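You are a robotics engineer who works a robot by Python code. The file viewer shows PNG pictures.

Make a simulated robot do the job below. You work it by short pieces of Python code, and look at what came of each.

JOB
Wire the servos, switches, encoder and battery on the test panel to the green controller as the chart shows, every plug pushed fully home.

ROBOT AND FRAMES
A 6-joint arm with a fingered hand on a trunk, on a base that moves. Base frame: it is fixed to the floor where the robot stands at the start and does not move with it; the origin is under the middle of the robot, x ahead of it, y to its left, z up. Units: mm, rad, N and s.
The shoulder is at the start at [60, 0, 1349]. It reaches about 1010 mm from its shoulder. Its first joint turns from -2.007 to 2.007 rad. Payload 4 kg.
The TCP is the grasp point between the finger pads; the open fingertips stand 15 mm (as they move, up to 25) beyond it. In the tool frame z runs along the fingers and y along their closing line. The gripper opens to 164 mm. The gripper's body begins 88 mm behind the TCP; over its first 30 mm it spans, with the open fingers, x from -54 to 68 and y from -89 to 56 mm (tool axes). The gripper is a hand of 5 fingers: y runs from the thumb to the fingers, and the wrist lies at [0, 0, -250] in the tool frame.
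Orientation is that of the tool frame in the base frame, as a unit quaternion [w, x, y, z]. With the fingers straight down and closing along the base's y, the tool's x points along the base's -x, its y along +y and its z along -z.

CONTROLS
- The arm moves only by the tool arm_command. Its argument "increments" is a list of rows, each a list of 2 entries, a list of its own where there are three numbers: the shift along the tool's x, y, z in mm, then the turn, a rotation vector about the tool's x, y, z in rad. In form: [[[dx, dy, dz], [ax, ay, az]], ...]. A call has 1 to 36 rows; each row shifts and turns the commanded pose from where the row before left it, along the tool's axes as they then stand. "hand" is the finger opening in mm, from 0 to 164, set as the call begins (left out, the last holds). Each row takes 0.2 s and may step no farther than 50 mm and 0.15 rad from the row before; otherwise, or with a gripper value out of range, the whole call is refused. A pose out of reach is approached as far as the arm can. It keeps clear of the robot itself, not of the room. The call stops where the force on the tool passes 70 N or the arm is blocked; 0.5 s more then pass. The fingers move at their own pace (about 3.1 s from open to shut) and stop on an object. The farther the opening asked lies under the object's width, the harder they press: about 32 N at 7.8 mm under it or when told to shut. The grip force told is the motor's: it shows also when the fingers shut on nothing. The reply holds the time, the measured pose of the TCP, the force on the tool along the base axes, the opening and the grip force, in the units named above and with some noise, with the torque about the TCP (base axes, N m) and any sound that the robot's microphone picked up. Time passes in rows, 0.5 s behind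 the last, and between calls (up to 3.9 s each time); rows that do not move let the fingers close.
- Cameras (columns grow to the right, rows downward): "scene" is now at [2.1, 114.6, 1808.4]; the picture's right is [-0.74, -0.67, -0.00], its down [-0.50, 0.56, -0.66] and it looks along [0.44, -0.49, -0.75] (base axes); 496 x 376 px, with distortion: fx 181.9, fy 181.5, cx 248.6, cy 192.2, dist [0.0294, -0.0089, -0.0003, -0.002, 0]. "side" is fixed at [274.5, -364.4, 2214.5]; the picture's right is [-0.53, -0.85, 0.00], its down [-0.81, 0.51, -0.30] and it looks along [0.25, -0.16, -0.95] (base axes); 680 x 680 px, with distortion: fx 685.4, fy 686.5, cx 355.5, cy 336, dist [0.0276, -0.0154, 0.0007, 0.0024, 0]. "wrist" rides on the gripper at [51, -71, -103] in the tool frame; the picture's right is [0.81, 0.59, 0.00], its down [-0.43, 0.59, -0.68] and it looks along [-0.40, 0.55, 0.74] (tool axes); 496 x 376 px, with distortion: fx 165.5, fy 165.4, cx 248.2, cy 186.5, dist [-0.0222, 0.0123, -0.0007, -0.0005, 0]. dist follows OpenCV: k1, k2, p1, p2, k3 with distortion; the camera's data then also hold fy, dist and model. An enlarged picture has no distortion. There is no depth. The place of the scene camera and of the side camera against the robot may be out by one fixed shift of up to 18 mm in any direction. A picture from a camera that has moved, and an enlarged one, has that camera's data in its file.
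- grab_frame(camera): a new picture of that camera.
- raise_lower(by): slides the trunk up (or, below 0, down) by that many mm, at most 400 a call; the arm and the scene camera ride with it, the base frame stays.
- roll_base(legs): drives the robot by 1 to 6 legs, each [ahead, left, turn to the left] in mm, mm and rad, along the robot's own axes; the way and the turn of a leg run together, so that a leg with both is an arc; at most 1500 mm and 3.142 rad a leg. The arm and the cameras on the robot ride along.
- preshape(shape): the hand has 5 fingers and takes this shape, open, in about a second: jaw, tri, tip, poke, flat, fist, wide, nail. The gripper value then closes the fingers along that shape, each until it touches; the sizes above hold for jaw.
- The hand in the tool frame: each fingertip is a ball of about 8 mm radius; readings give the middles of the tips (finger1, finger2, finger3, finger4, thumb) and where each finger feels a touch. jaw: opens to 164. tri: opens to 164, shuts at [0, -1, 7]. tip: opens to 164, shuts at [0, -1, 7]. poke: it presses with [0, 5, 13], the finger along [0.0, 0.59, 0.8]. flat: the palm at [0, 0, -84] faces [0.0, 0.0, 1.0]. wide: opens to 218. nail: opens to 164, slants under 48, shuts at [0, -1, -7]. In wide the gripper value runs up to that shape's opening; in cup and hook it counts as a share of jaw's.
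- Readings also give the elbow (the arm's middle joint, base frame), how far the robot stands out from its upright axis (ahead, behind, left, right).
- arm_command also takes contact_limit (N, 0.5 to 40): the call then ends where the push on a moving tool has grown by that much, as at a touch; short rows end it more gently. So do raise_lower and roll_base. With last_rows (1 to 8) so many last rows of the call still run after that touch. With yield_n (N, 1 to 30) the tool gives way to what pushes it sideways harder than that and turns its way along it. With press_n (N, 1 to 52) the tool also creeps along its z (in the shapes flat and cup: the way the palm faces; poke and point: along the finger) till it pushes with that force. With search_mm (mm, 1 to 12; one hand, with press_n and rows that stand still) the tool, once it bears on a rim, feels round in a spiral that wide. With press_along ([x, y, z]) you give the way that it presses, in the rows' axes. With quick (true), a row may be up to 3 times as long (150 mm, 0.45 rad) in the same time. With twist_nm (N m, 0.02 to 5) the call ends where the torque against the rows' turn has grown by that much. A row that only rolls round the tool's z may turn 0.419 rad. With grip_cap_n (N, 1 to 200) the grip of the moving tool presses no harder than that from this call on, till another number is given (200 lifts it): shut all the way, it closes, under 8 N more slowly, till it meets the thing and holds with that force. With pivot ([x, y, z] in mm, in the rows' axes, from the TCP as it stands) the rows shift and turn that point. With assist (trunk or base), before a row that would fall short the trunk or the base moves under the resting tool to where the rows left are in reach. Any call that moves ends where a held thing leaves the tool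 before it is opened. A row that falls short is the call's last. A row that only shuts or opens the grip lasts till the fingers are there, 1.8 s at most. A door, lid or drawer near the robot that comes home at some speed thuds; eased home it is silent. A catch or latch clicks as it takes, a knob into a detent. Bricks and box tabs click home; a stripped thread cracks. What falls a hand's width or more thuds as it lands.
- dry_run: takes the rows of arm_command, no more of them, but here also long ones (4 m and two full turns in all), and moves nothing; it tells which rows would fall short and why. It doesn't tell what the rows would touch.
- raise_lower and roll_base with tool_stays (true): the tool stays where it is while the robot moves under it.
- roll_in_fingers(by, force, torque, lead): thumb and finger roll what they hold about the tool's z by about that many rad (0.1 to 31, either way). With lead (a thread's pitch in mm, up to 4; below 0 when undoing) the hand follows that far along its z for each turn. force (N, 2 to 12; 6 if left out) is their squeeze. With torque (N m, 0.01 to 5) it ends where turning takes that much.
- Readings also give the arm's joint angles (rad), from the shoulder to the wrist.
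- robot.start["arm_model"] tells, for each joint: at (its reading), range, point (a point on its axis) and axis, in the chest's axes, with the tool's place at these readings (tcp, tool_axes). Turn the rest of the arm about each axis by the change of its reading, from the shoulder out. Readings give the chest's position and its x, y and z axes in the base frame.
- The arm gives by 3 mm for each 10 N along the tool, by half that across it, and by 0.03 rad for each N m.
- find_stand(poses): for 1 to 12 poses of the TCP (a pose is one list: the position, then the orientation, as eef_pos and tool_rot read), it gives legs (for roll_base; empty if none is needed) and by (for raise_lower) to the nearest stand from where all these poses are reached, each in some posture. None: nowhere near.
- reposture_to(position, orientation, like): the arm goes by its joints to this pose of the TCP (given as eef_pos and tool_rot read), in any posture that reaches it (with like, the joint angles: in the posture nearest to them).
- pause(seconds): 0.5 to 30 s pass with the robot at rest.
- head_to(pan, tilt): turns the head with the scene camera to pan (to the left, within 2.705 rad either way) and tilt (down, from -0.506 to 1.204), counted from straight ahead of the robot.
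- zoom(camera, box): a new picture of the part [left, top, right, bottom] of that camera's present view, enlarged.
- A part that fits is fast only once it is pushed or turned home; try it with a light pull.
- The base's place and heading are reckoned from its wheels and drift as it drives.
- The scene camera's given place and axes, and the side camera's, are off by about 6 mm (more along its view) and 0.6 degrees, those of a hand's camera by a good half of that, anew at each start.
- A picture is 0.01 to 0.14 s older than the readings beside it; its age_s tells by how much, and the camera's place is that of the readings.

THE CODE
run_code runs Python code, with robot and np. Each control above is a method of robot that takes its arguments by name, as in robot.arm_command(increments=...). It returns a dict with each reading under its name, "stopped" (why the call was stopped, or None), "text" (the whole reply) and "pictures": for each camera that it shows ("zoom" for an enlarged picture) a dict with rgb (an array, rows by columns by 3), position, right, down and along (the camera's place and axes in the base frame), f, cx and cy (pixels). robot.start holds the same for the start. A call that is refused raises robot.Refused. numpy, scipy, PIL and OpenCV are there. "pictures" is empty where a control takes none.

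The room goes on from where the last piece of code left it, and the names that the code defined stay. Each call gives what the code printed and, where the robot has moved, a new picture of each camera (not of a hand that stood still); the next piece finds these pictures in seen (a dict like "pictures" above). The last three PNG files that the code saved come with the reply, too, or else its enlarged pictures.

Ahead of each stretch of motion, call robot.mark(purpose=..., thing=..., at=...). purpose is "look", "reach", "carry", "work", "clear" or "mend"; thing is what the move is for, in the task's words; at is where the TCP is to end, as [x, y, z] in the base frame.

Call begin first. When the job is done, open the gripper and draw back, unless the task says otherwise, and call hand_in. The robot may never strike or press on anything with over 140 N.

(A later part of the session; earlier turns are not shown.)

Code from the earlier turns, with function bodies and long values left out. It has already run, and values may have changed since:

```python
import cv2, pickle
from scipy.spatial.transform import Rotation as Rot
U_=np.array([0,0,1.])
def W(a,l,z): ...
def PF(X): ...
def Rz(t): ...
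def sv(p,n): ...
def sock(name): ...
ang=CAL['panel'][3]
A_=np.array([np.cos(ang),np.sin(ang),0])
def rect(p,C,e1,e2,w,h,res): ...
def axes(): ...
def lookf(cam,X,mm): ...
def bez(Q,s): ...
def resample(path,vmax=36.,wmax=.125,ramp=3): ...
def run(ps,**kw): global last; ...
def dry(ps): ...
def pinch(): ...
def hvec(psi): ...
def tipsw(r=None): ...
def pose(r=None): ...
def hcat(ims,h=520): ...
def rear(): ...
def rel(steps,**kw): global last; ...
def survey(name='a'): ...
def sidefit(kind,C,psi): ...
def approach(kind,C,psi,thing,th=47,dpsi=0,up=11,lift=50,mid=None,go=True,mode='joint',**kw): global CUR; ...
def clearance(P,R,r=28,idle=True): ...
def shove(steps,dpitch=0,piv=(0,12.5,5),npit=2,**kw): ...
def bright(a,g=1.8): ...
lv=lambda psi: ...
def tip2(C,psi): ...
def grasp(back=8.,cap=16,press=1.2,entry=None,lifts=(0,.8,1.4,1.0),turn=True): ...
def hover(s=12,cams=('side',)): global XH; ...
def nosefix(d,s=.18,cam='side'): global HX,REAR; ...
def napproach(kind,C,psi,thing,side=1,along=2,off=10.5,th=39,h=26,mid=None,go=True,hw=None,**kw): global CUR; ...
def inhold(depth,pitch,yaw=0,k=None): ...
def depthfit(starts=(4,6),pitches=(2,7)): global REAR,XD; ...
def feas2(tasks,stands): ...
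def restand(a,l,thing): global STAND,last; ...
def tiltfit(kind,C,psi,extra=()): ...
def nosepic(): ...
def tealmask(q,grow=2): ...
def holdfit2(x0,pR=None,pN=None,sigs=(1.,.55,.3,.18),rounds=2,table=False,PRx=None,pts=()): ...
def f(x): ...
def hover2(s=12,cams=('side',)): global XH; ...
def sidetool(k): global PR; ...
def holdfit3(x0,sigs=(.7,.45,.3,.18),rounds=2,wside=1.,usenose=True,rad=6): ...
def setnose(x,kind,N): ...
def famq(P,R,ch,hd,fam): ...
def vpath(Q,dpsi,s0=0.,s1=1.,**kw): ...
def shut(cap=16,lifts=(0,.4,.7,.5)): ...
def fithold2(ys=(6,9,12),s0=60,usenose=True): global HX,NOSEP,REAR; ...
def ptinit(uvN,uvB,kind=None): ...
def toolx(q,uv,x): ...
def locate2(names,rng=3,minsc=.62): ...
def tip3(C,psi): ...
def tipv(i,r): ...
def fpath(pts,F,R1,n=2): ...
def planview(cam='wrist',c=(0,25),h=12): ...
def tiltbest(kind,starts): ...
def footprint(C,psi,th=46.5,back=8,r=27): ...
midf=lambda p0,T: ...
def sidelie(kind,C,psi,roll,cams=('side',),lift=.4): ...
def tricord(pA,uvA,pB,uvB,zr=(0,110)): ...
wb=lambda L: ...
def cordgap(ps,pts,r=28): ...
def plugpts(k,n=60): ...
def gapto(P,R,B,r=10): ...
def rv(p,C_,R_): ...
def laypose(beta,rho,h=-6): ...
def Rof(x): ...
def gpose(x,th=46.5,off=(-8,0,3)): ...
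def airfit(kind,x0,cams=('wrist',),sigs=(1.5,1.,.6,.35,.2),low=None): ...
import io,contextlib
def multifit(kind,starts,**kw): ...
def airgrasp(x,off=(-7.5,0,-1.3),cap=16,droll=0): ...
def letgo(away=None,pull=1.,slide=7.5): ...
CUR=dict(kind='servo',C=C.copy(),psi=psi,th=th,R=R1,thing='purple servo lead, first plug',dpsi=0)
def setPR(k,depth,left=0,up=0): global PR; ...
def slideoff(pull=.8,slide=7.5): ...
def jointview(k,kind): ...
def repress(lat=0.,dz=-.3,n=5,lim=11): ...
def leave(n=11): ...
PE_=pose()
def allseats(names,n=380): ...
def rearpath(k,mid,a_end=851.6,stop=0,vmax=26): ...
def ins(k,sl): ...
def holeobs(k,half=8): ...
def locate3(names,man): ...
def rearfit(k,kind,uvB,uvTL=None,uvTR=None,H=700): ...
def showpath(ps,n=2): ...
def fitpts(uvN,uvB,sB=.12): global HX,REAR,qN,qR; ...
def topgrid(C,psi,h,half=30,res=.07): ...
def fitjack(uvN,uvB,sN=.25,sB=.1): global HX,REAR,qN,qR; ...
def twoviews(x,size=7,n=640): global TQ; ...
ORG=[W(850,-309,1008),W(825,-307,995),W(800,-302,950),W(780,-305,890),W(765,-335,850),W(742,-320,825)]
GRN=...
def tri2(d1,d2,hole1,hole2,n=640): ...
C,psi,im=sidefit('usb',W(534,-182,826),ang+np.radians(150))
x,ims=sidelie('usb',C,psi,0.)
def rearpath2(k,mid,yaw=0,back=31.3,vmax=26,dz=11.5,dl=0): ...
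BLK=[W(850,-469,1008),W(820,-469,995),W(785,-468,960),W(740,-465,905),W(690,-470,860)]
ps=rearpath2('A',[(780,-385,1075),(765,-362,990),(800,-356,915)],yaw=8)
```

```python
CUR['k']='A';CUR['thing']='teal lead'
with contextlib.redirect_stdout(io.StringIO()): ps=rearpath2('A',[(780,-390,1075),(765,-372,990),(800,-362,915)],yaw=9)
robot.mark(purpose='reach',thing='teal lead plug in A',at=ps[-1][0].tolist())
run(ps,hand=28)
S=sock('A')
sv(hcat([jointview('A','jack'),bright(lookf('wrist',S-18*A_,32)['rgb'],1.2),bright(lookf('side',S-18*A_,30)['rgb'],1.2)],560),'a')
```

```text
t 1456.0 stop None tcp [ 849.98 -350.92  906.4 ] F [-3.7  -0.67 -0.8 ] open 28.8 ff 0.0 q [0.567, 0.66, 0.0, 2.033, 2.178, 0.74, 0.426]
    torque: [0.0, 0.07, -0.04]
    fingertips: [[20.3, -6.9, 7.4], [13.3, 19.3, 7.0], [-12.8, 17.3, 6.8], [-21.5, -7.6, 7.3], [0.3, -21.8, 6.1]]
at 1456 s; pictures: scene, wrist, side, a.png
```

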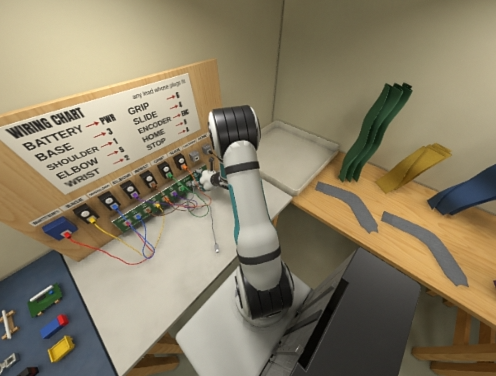

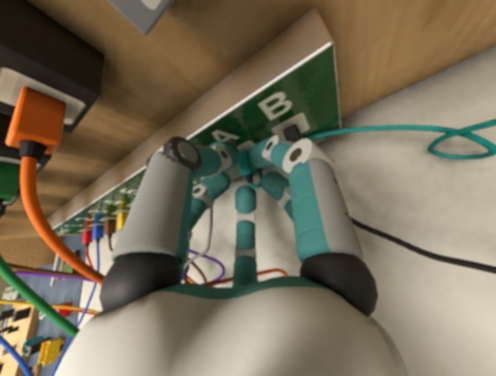

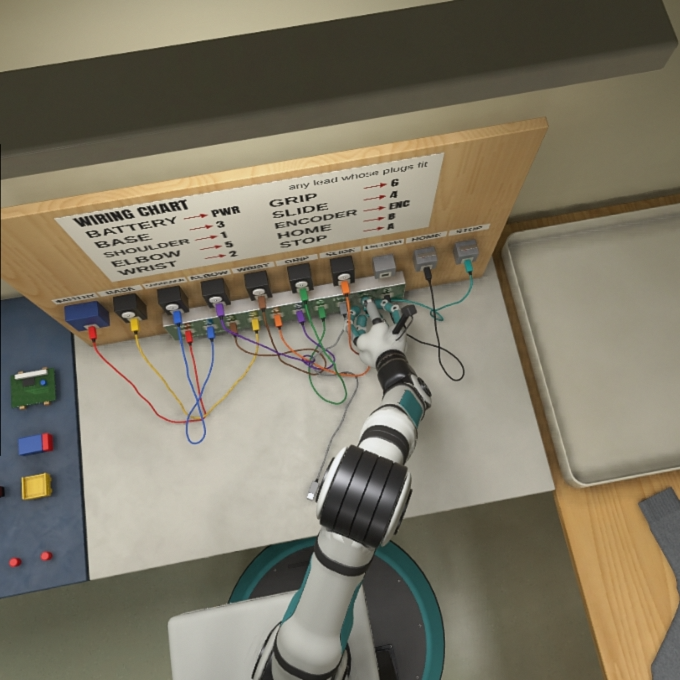

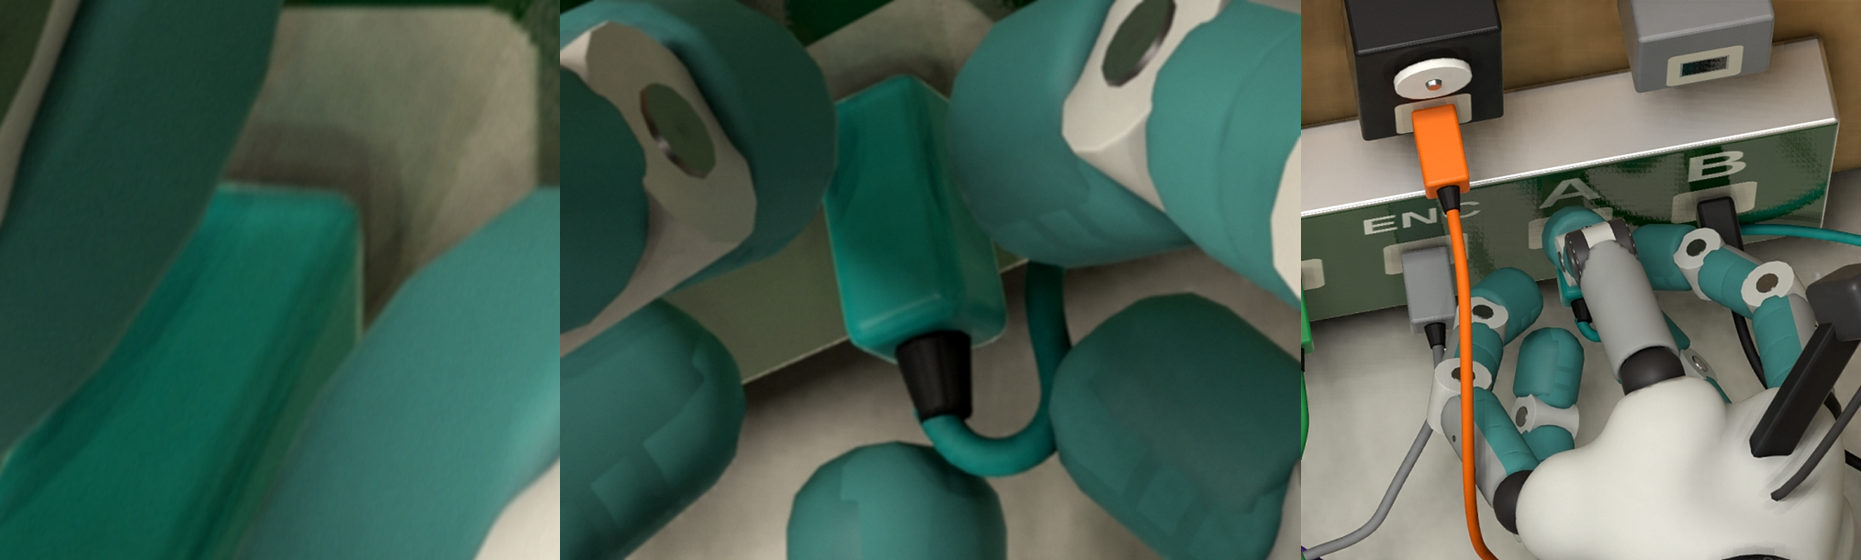

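```python
robot.mark(purpose='work',thing='teal lead: press fully home in A',at=W(851.5,-350.2,909).tolist())
rel([(-.8,.3,1.5),(-.4,.3,1.5)],hand=6,grip_cap_n=12)
sv(hcat([jointview('A','jack'),bright(rear()['rgb'],1.4),bright(lookf('side',S-18*A_,30)['rgb'],1.2)],560),'a')
```

```text
t 1456.9 stop None tcp [ 847.24 -350.02  908.  ] F [-2.76 -1.17 -2.7 ] open 8.9 ff 11.2 q [0.569, 0.651, 0.0, 2.042, 2.176, 0.74, 0.426]
    torque: [0.02, 0.05, -0.07]
    fingertips: [[11.7, -2.9, 6.6], [11.6, 14.3, 7.8], [-9.6, 12.7, 8.4], [-11.7, -3.5, 6.7], [0.5, -11.0, 7.0]]
    touch: [-, -, [-4.1, 9.1, 9.7], -, -]
at 1457 s; pictures: scene, wrist, side, a.png
```

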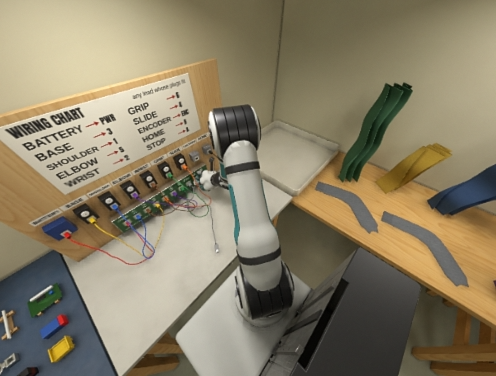

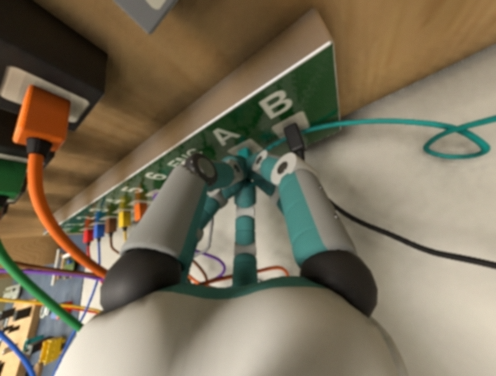

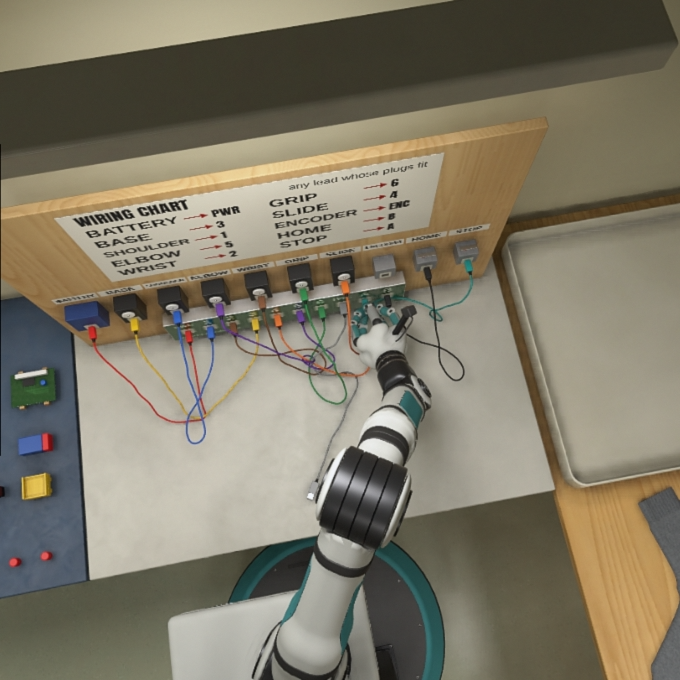

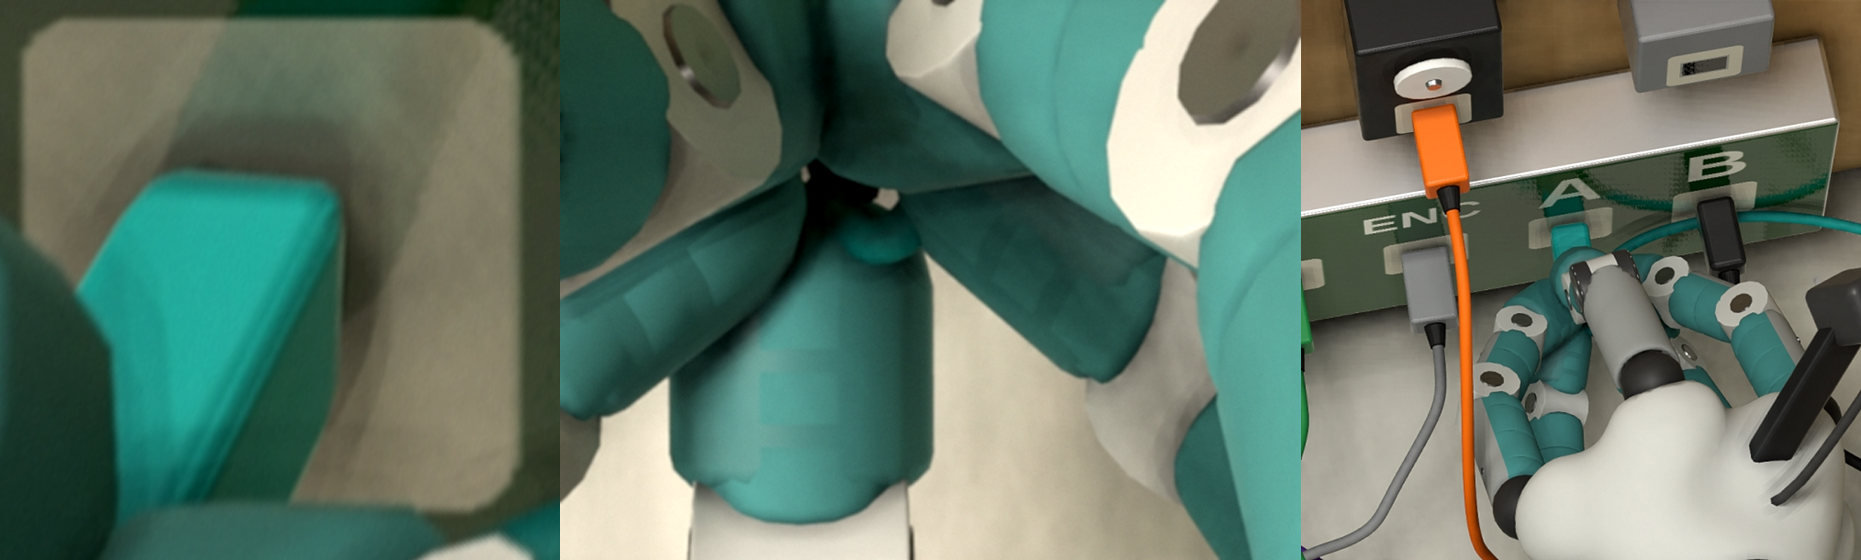

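```python
shove([(1.4,0,-.3)]*6,contact_limit=9)
j1=jointview('A','jack')
sv(hcat([j1,bright(rear()['rgb'],1.4),bright(lookf('side',S-18*A_,30)['rgb'],1.2)],560),'a')
```

```text
t 1458.9 stop stopped in row 6: the force on the tool changed by as much as was asked; the commanded pose now lies on the row's line, as far along as the tool got tcp [ 849.37 -350.81  906.63] F [-6.17 -2.91 -3.2 ] open 5.6 ff 0.0 q [0.565, 0.658, 0.0, 2.035, 2.18, 0.737, 0.426]
    torque: [-0.02, 0.1, -0.03]
    fingertips: [[11.9, -4.6, 7.2], [8.9, 9.8, 7.6], [-8.8, 10.0, 8.2], [-11.3, -4.1, 7.1], [-0.1, -11.6, 6.9]]
    touch: [-, [6.5, 4.8, 11.9], [-4.9, 7.2, 6.4], [-6.8, -2.4, 8.9], -]
    stopped in row 6: the force on the tool changed by as much as was asked; the commanded pose now lies on the row's line, as far along as the tool got
at 1460 s; pictures: scene, wrist, side, a.png
```

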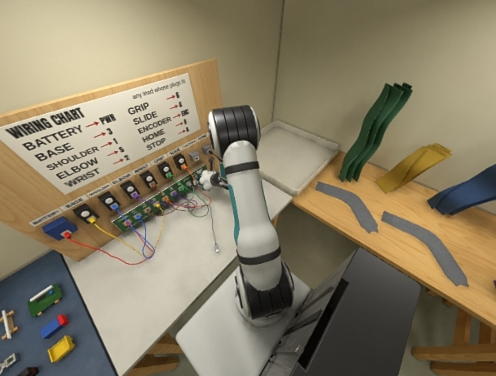

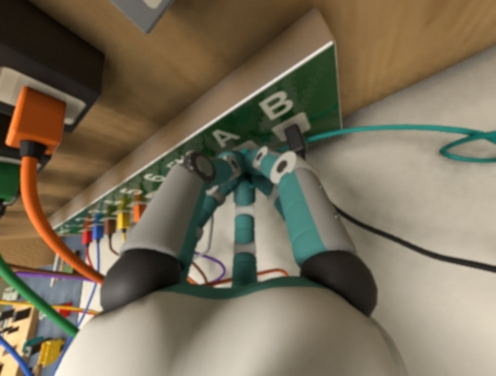

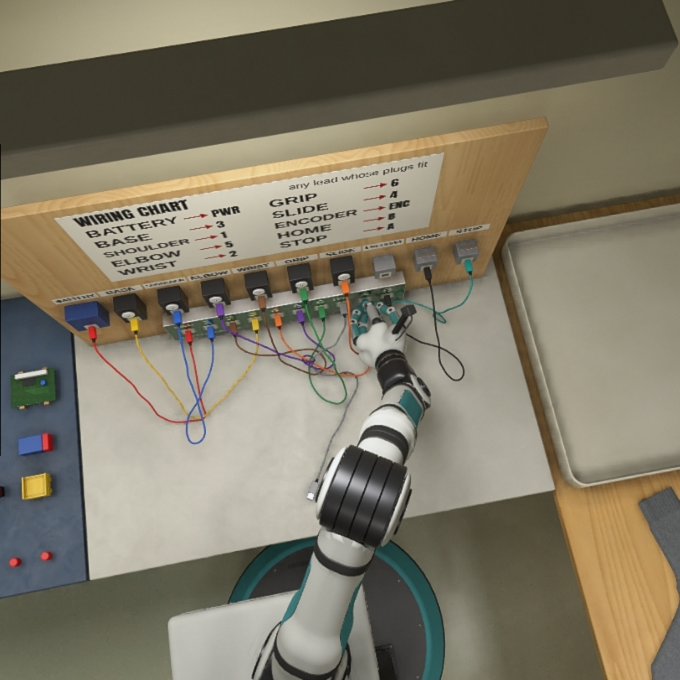

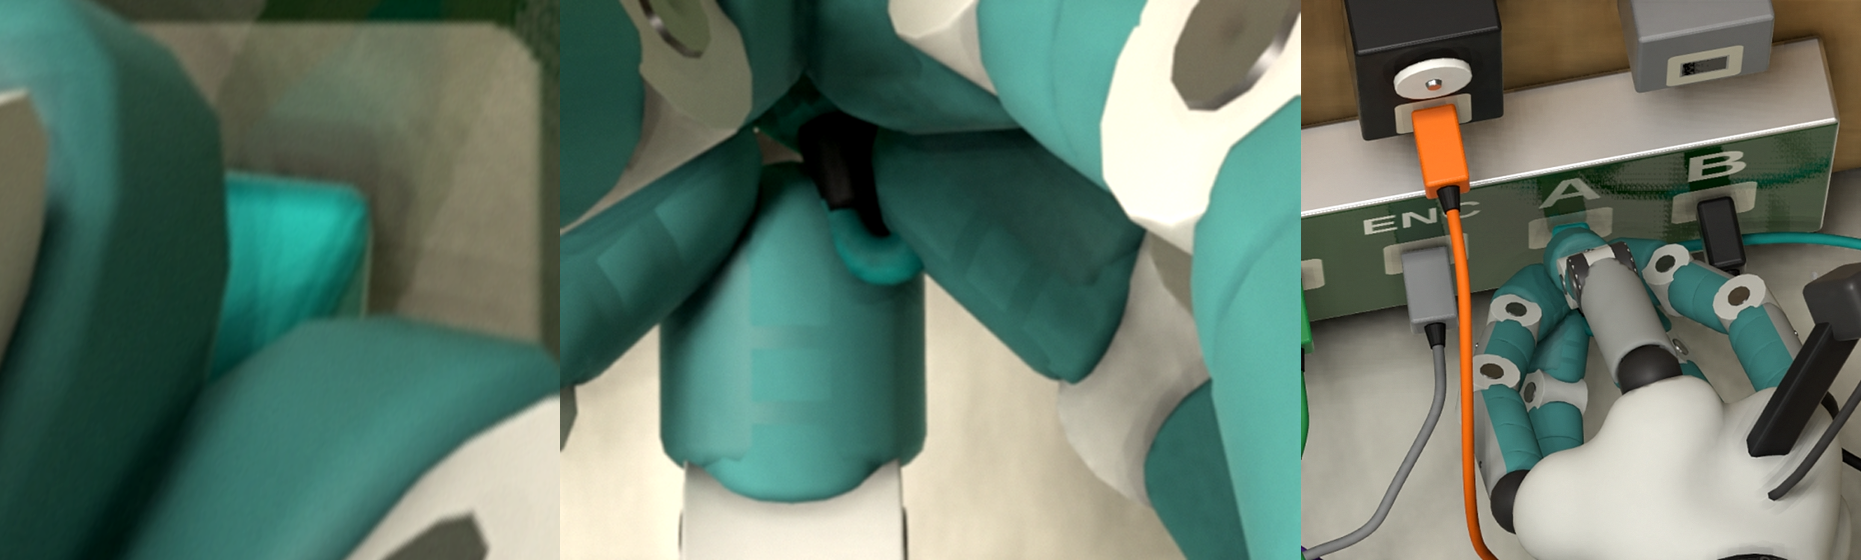

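```python
robot.mark(purpose='clear',thing='teal lead',at=W(785,-365,985).tolist())
rel([(-1,0,0),(-1,0,0),(-1.5,0,0),(-2,0,1),(-3,0,4),(-6,0,9),(-12,-3,16),(-16,-5,22),(-14,-4,18),(-8,-2,9)],hand=27,grip_cap_n=16)
sv(allseats(['A','B','STOP','ENC','SLIDE']),'a')
sv(hcat([bright(lookf('side',sock('A')-40*A_,50)['rgb'],1.2),bright(lookf('wrist',sock('A')-20*A_,50)['rgb'],1.2)],700),'b')
```

```text
t 1462.4 stop None tcp [ 787.01 -365.01  988.15] F [0.62 0.34 0.3 ] open 28.2 ff 0.0 q [0.679, 0.389, 0.0, 2.203, 1.955, 0.742, 0.595]
    torque: [0.01, 0.02, 0.01]
    fingertips: [[20.9, -6.1, 5.7], [12.7, 17.9, 6.1], [-12.4, 17.2, 7.0], [-20.1, -7.2, 6.9], [-0.1, -22.1, 6.2]]
A gap 0.39 top edge 0.36 pitch, yaw [-0.3 -0.4] 0.29
B gap -0.5 top edge -0.51 pitch, yaw [ 0.9 -0.1] 0.22
STOP gap -0.13 top edge -0.01 pitch, yaw [2.6 0.1] 0.22
ENC gap 0.67 top edge 0.31 pitch, yaw [-3.4 -3.3] 0.23
SLIDE gap -0.26 top edge -0.09 pitch, yaw [ 1.6 -0.1] 0.23
at 1462 s; pictures: scene, wrist, side, a.png, b.png
```

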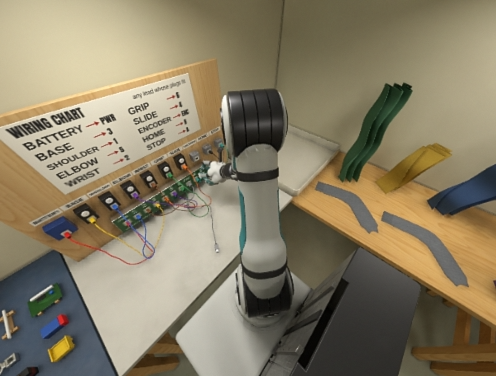

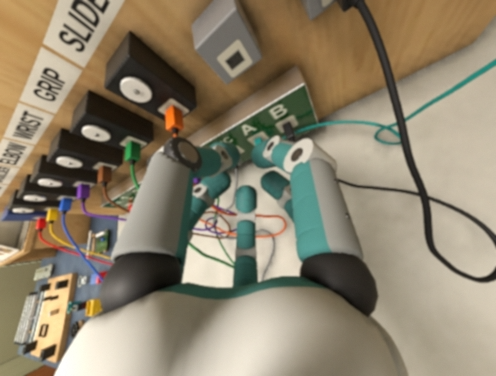

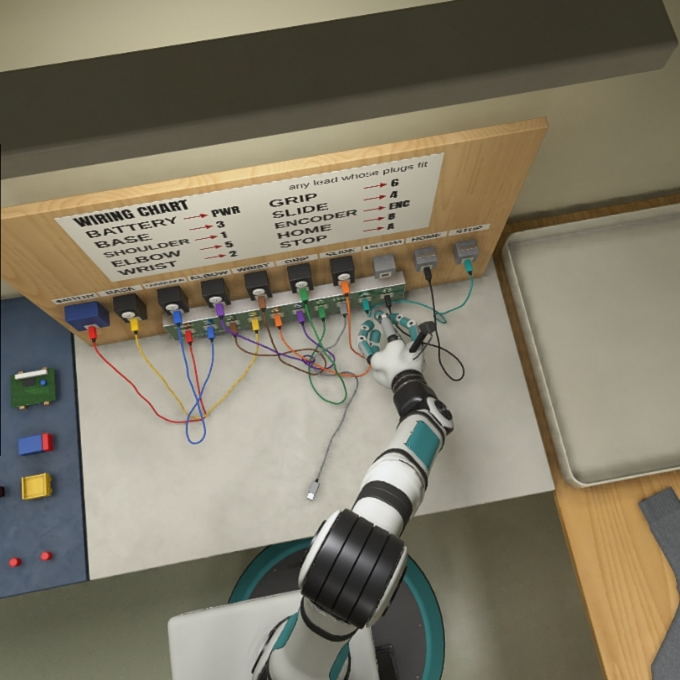

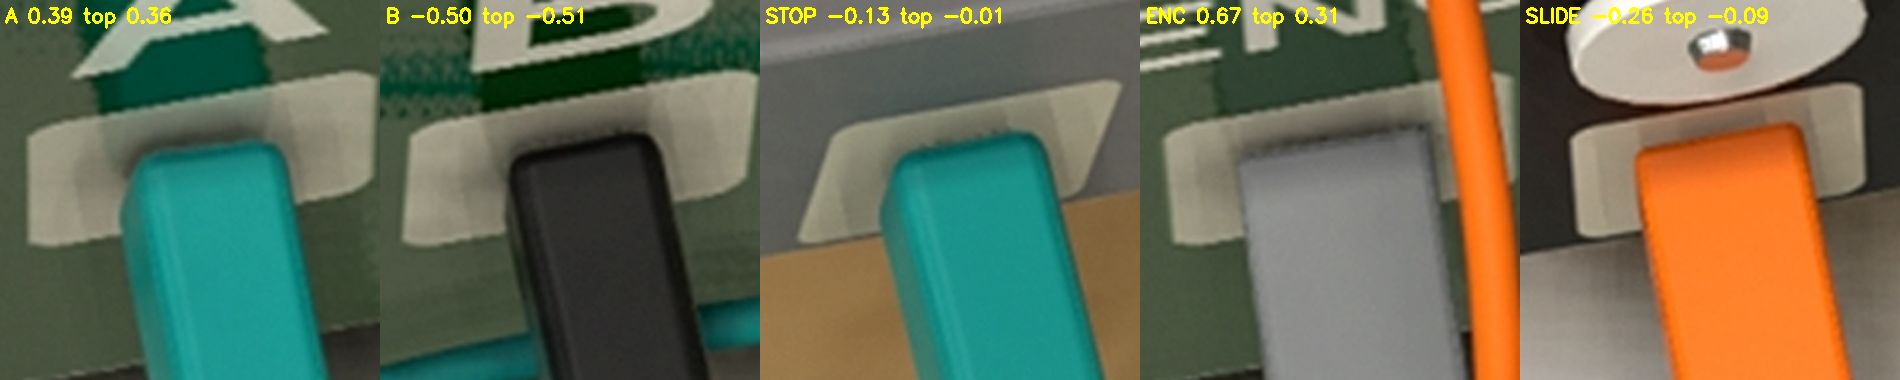

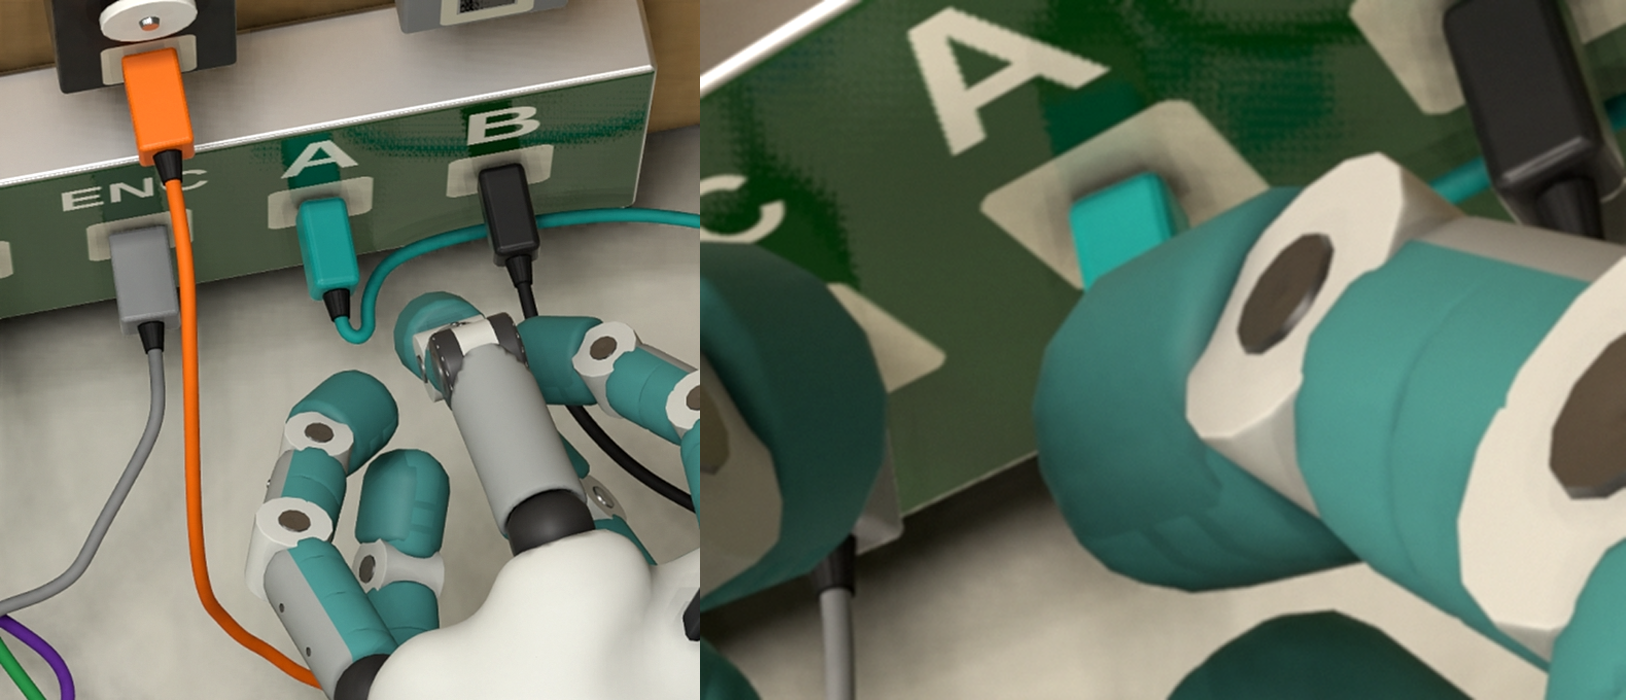

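```python
def jv(k,cam='wrist',half=15,res=.045):
    S=sock(k);p=lookf(cam,S,14);im,xs,ys=rect(p,S,-axes()[1],-U_,2*half,2*half,res);d=PF(p['position']-S);print(k,cam,'per mm gap: down',round(-d[2]/d[0],2),'right',round(-d[1]/d[0],2));return bright(im,1.3)
sv(hcat([jv('A'),jv('B'),jv('ENC')],620),'a')
sv(hcat([jv('A','scene'),jv('B','scene'),jv('ENC','scene')],620),'b')
sv(hcat([jv('A','side'),jv('B','side'),jv('STOP','side')],620),'c')
```

```text
A wrist per mm gap: down 1.44 right -0.53
B wrist per mm gap: down 1.44 right -0.21
ENC wrist per mm gap: down 1.44 right -0.85
A scene per mm gap: down 1.02 right 0.48
B scene per mm gap: down 1.02 right 0.55
ENC scene per mm gap: down 1.02 right 0.41
A side per mm gap: down 2.73 right 0.21
B side per mm gap: down 2.73 right 0.3
STOP side per mm gap: down 2.49 right 0.62
at 1462 s; pictures: a.png, b.png, c.png
```

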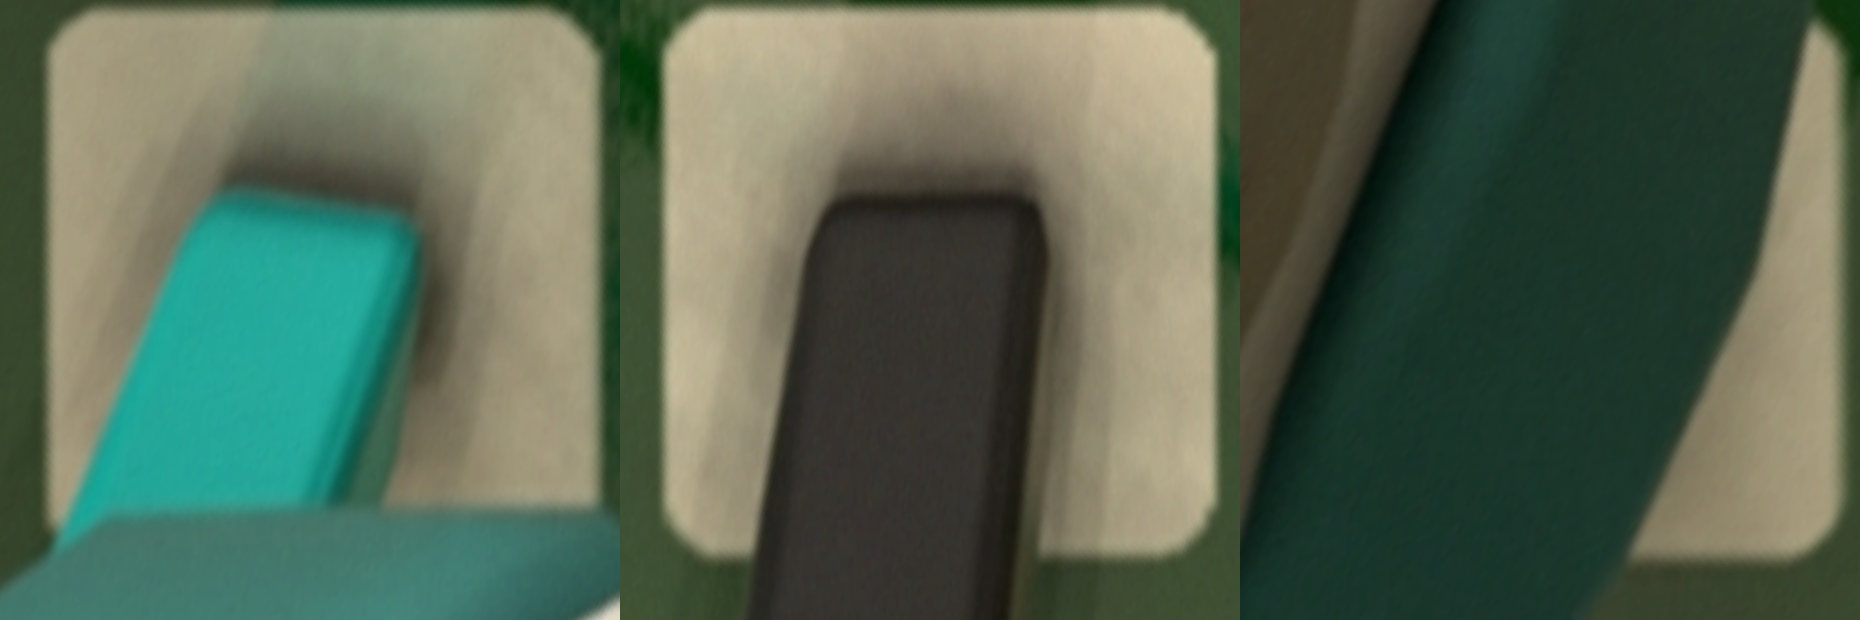

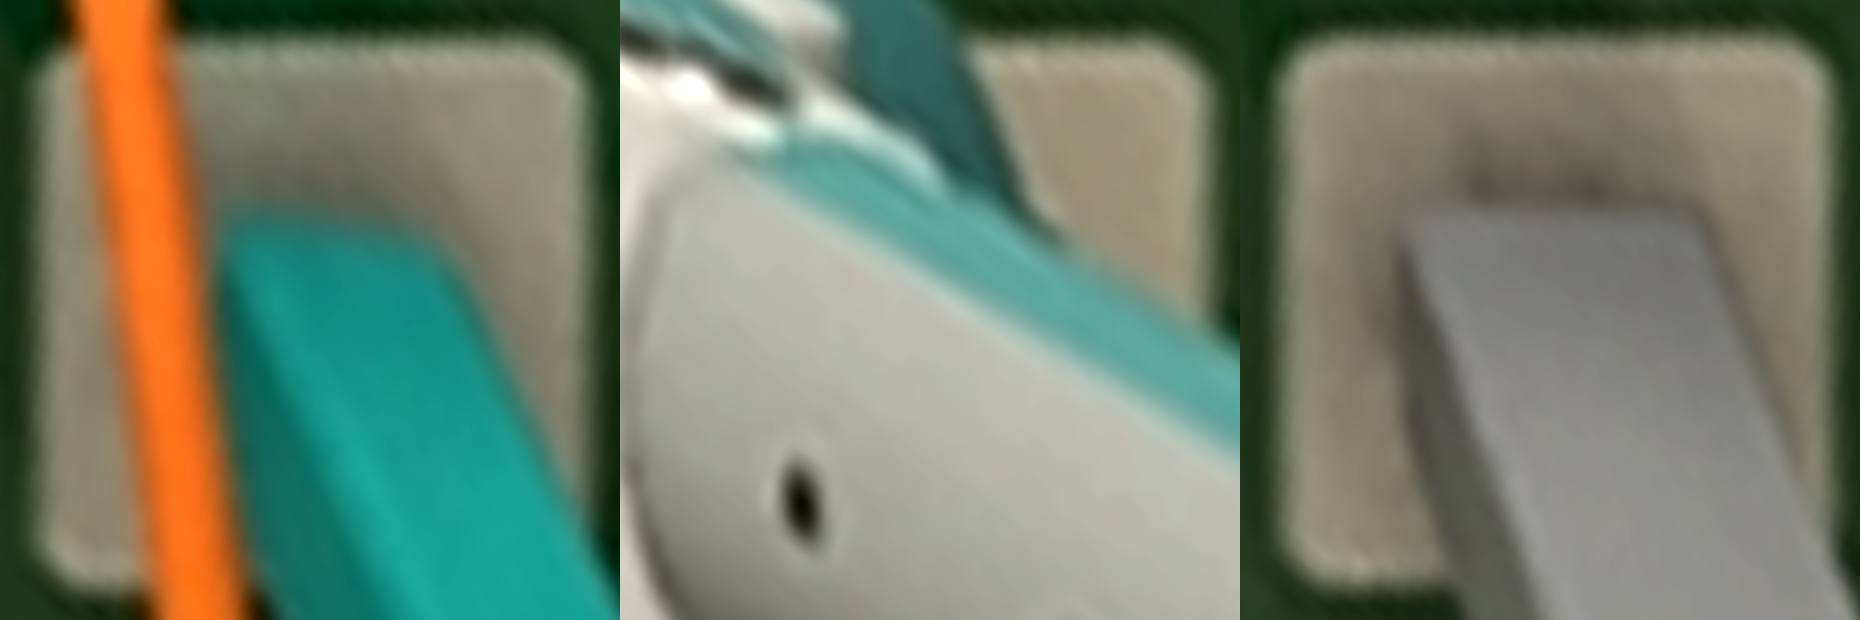

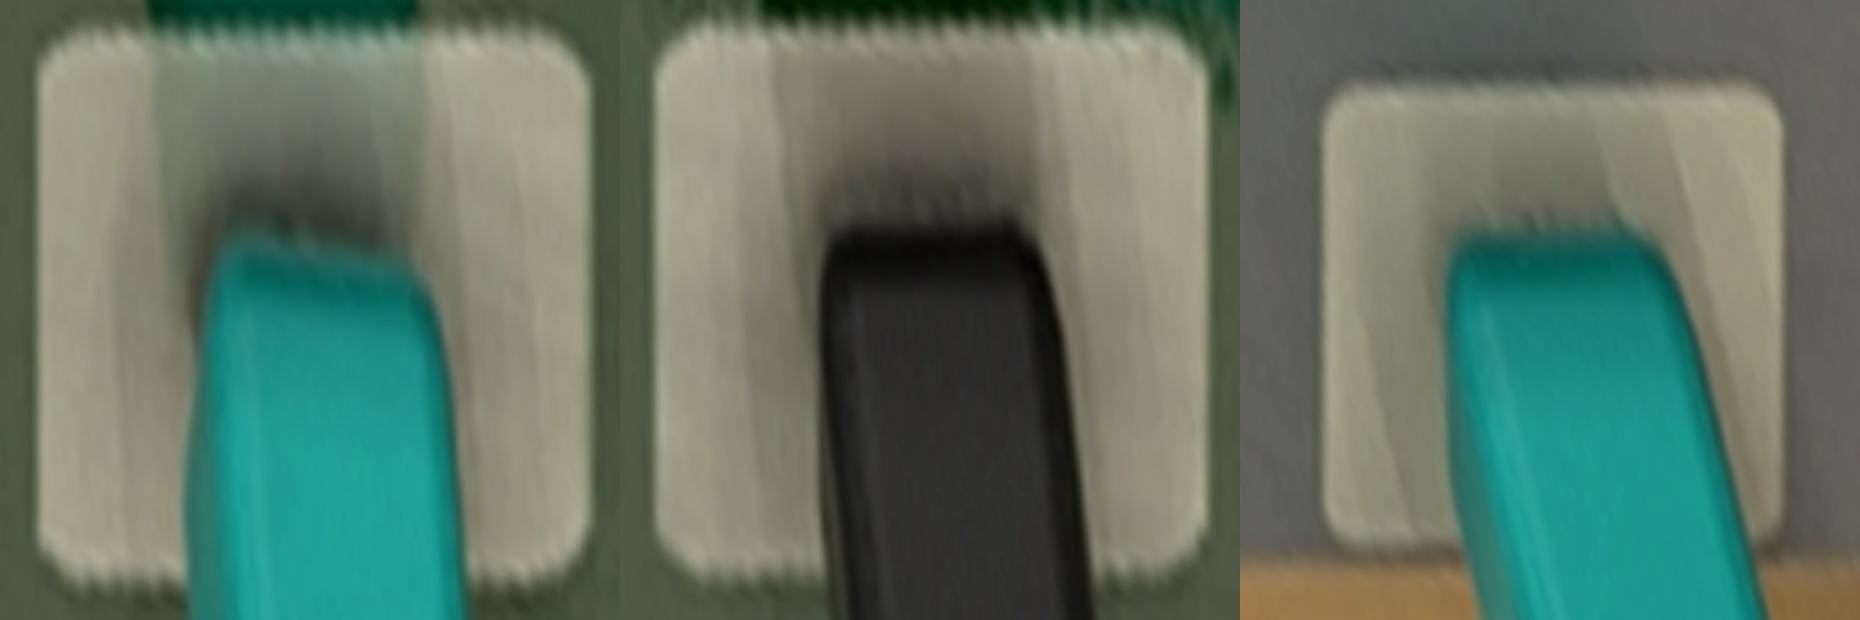

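```python
C,psi,im=sidefit('usb',W(532,-180,826),ang+np.radians(148.5))
ps=approach('usb',C,psi,'grey USB lead, second plug',th=46.5,fam='+',mid=[W(700,-350,1060),W(575,-190,1000)],s0=.05,s1=.88,go=False);showpath(ps,2)
print(cordgap(ps,ORG),cordgap(ps,GRN),cordgap(ps,BLK))
```

```text
side fit [ 532.17 -180.19  826.  ] 148.4 [(8012, 0.098)]
plan: 26 rows, margin 0.02 (end 0.16), max dq 0.03, table 11.7 (mid 56.5), panel 53.5, pitch -12..10, q end [0.32 0.66 0.   2.03 0.18 1.25 0.11]
every row is in reach
[ 782. -364.  993.] wrist [ 567. -391. 1118.] head 7 slant 60
[ 752. -350. 1017.] wrist [ 539. -391. 1141.] head 11 slant 60
[ 720. -327. 1029.] wrist [ 518. -395. 1159.] head 19 slant 59
[ 693. -305. 1031.] wrist [ 509. -400. 1171.] head 27 slant 56
[ 668. -283. 1027.] wrist [ 512. -404. 1181.] head 38 slant 52
[ 646. -264. 1020.] wrist [ 525. -405. 1187.] head 49 slant 48
[ 626. -247. 1009.] wrist [ 546. -402. 1189.] head 63 slant 44
[ 607. -232.  997.] wrist [ 574. -392. 1185.] head 78 slant 41
[ 591. -219.  982.] wrist [ 606. -376. 1175.] head 96 slant 39
[ 575. -207.  964.] wrist [ 640. -352. 1157.] head 114 slant 39
[ 561. -197.  943.] wrist [ 673. -320. 1129.] head 132 slant 42
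[ 547. -188.  914.] wrist [ 702. -283. 1086.] head 148 slant 47
[ 532. -180.  868.] wrist [ 687. -275. 1040.] head 148 slant 47
[ 35.  46.  63.  80.  92. 100. 108. 117. 125. 132. 138. 143. 147. 152. 152. 152. 154. 156. 159. 157. 150. 129. 106. 101.  97.  95.] [ 84.  89.  94.  98. 103. 107. 112. 117. 118. 118. 119. 121. 123. 122. 120. 119. 118. 115. 110. 106. 100.  96.  94.  78.  70.  65.] [ 61.  74.  93. 109. 124. 138. 150. 161. 169. 176. 183. 190. 196. 203. 210. 217. 221. 219. 218. 209. 199. 192. 189. 185. 182. 180.]
at 1462 s; pictures: scene, wrist, side, 3320_zoom.png
```

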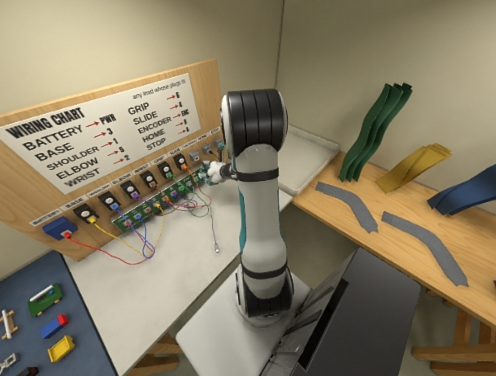

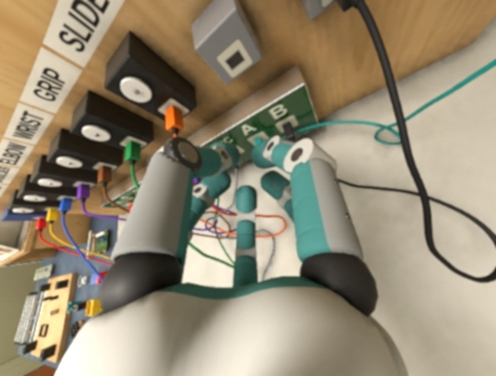

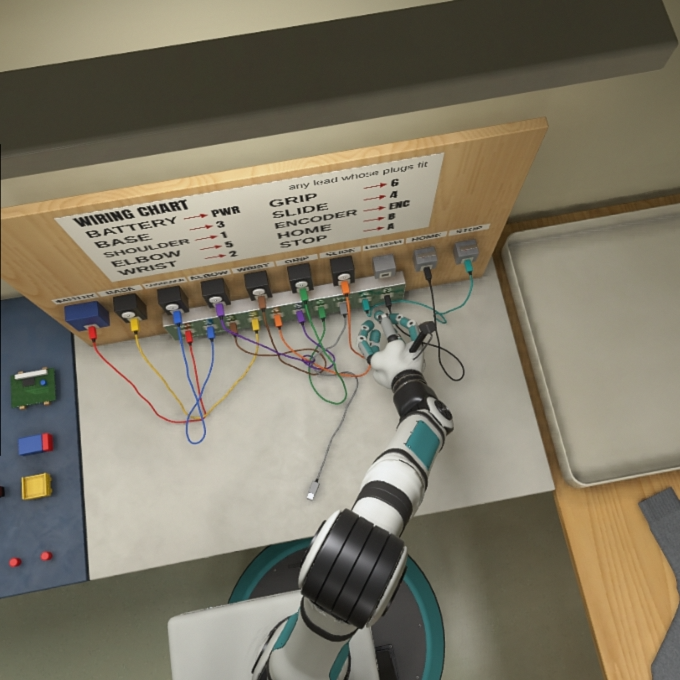

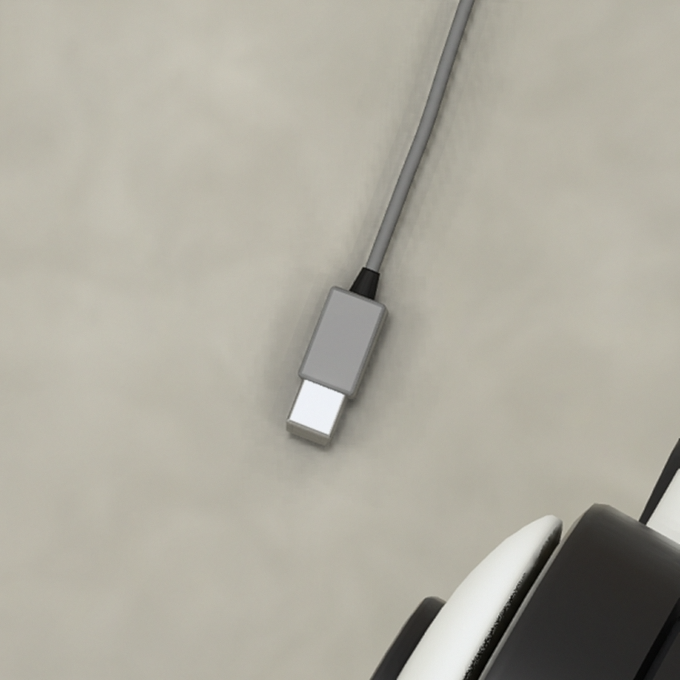

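```python
ps=approach('usb',C,psi,'grey USB lead, second plug',th=46.5,fam='+',mid=[W(700,-350,1050),W(570,-190,975)],s0=.05,s1=.94,go=True)
x,im=tiltfit('usb',CUR['C'],CUR['psi'])
im1,px=topgrid(C,psi,12.2)
cv2.rectangle(im1,px(-7.2,-11.7),px(7.2,11.7),(255,0,255),1);cv2.drawMarker(im1,px(0,0),(255,0,255))
sv(hcat([im,im1],700),'a')
```

```text
plan: 25 rows, margin 0.10 (end 0.16), max dq 0.03, table 11.7 (mid 49.9), panel 53.5, pitch -12..10, q end [0.32 0.66 0.   2.03 0.18 1.25 0.11]
every row is in reach
t 1467.8 stop None tcp [ 529.84 -178.65  860.23] F [ 0.24  0.2  -0.3 ] open 42.1 ff 0.1 q [0.318, 0.656, 0.0, 2.035, 0.18, 1.251, 0.099]
    torque: [0.03, 0.02, 0.0]
    fingertips: [[27.2, -9.6, 5.7], [16.7, 23.2, 7.3], [-16.7, 22.2, 6.8], [-26.5, -8.8, 6.6], [0.0, -30.2, 5.6]]
plug [ 532.19 -181.02  826.  ] 151.6 [(7720, 0.111)]
f2 [ -8.36 -17.17  12.45] f3 [-6.2  16.17 13.35] pinch [-6.37 -0.54 13.93]
plug [ 535.74 -180.6   831.98] head, nose down, roll [159.11  20.94   0.2 ] [(7430, 0.126)] [0.08 0.06 0.14] [0.24 0.43 0.8 ]
f2 [ -7.35 -14.27   6.46] f3 [-0.88 18.5   7.36] pinch [-3.22  1.95  7.94]
at 1468 s; pictures: scene, wrist, side, a.png
```

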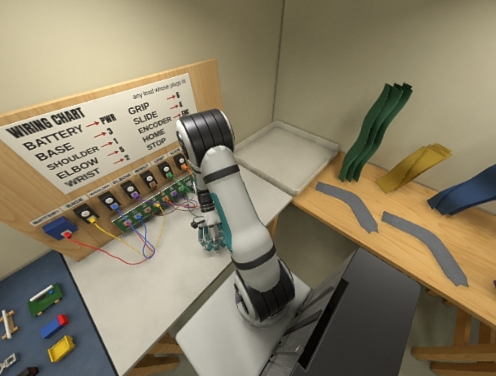

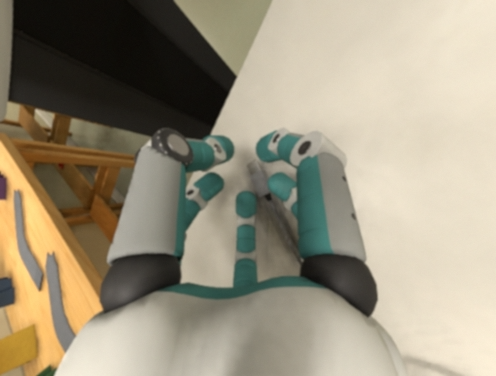

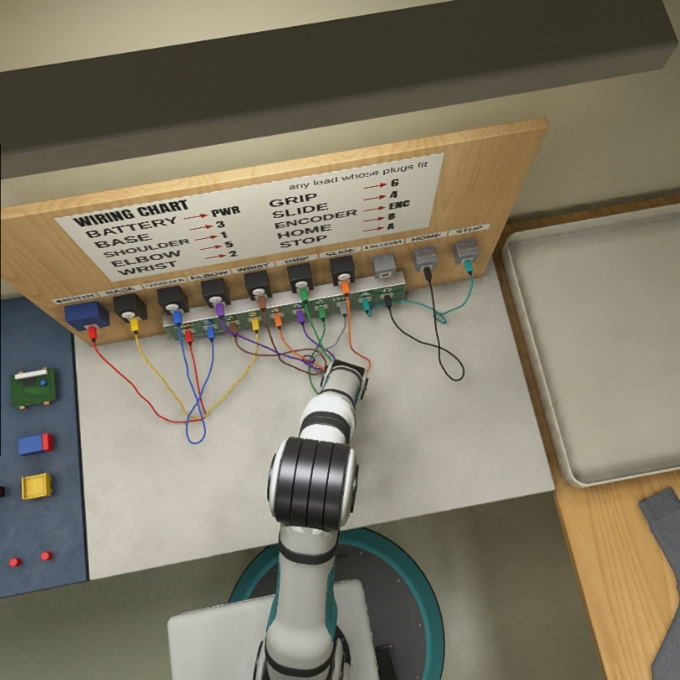

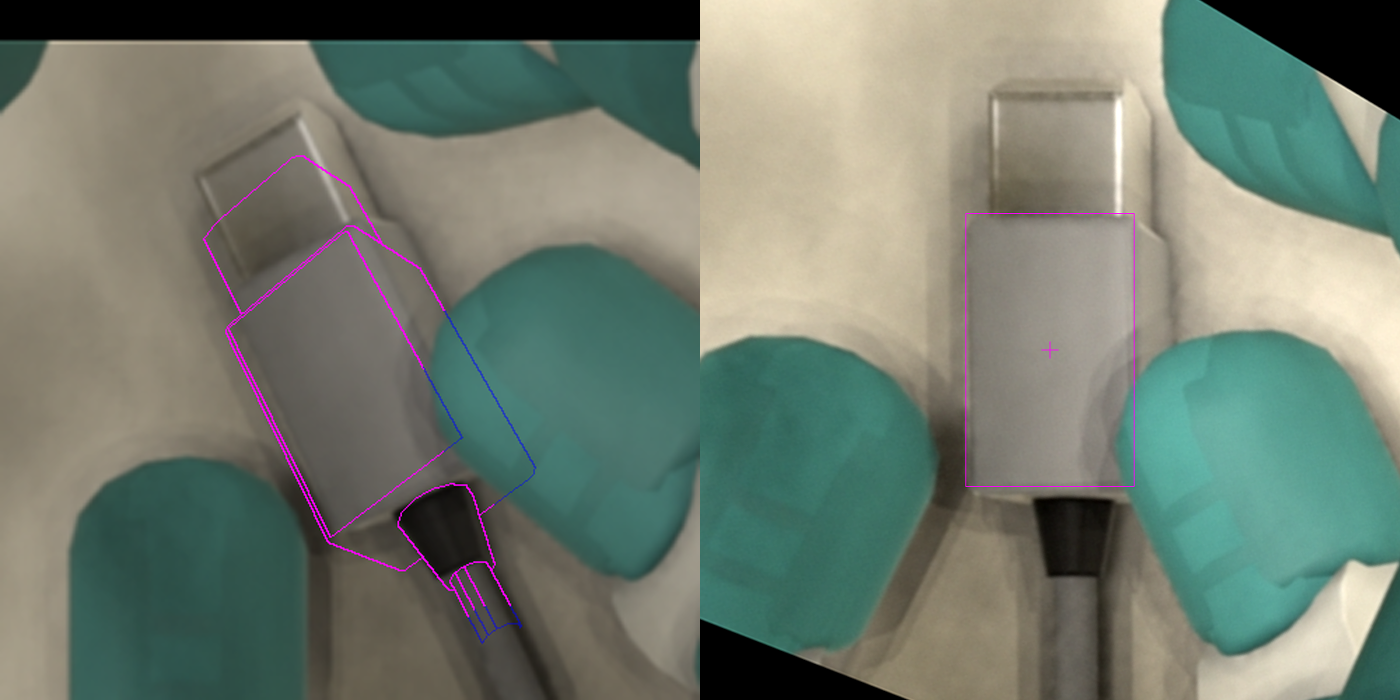

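```python
Cb=C-.3*hvec(psi)-.1*lv(psi);CUR.update(C=Cb,psi=psi)
t=(tipsw()-Cb)@Rz(psi);print(t[1],t[2],(pinch()-Cb)@Rz(psi))
grasp(back=7.8,cap=16,press=.7,lifts=(0,.4,.7,.5))
sv(hcat([bright(rear()['rgb'],1.3),nosepic()],600),'a')
```

```text
[ -7.53 -16.81  12.44] [-7.27 16.59 13.35] [-6.49 -0.1  13.93]
t 1469.2 stop None tcp [ 530.67 -179.97  849.37] F [0.09 0.04 1.5 ] open 42.2 ff 0.1 q [0.319, 0.684, 0.0, 2.023, 0.18, 1.234, 0.094]
    torque: [0.03, 0.01, 0.0]
    fingertips: [[27.2, -9.6, 5.7], [17.2, 21.8, 6.2], [-17.5, 22.0, 6.3], [-26.5, -8.8, 6.6], [0.0, -30.2, 5.6]]
    touch: [-, [17.2, 29.3, 10.9], [-15.8, 29.5, 10.9], -, -]
t 1474.9 stop None tcp [ 530.36 -180.85  849.89] F [-0.42  0.8  -0.4 ] open 24.4 ff 15.9 q [0.321, 0.682, 0.0, 2.025, 0.18, 1.234, 0.094]
    torque: [0.01, -0.01, 0.01]
    fingertips: [[9.4, -2.9, 1.0], [12.9, 8.9, 2.7], [-13.1, 8.6, 2.4], [-8.4, -3.2, 1.1], [0.6, -10.7, 1.9]]
    touch: [[8.4, -0.5, 6.9], [8.7, 8.2, 3.5], [-8.7, 8.3, 3.3], [-6.9, -0.5, 6.0], -]
pinch height 9.817515057567562
at 1477 s; pictures: scene, wrist, side, a.png
```

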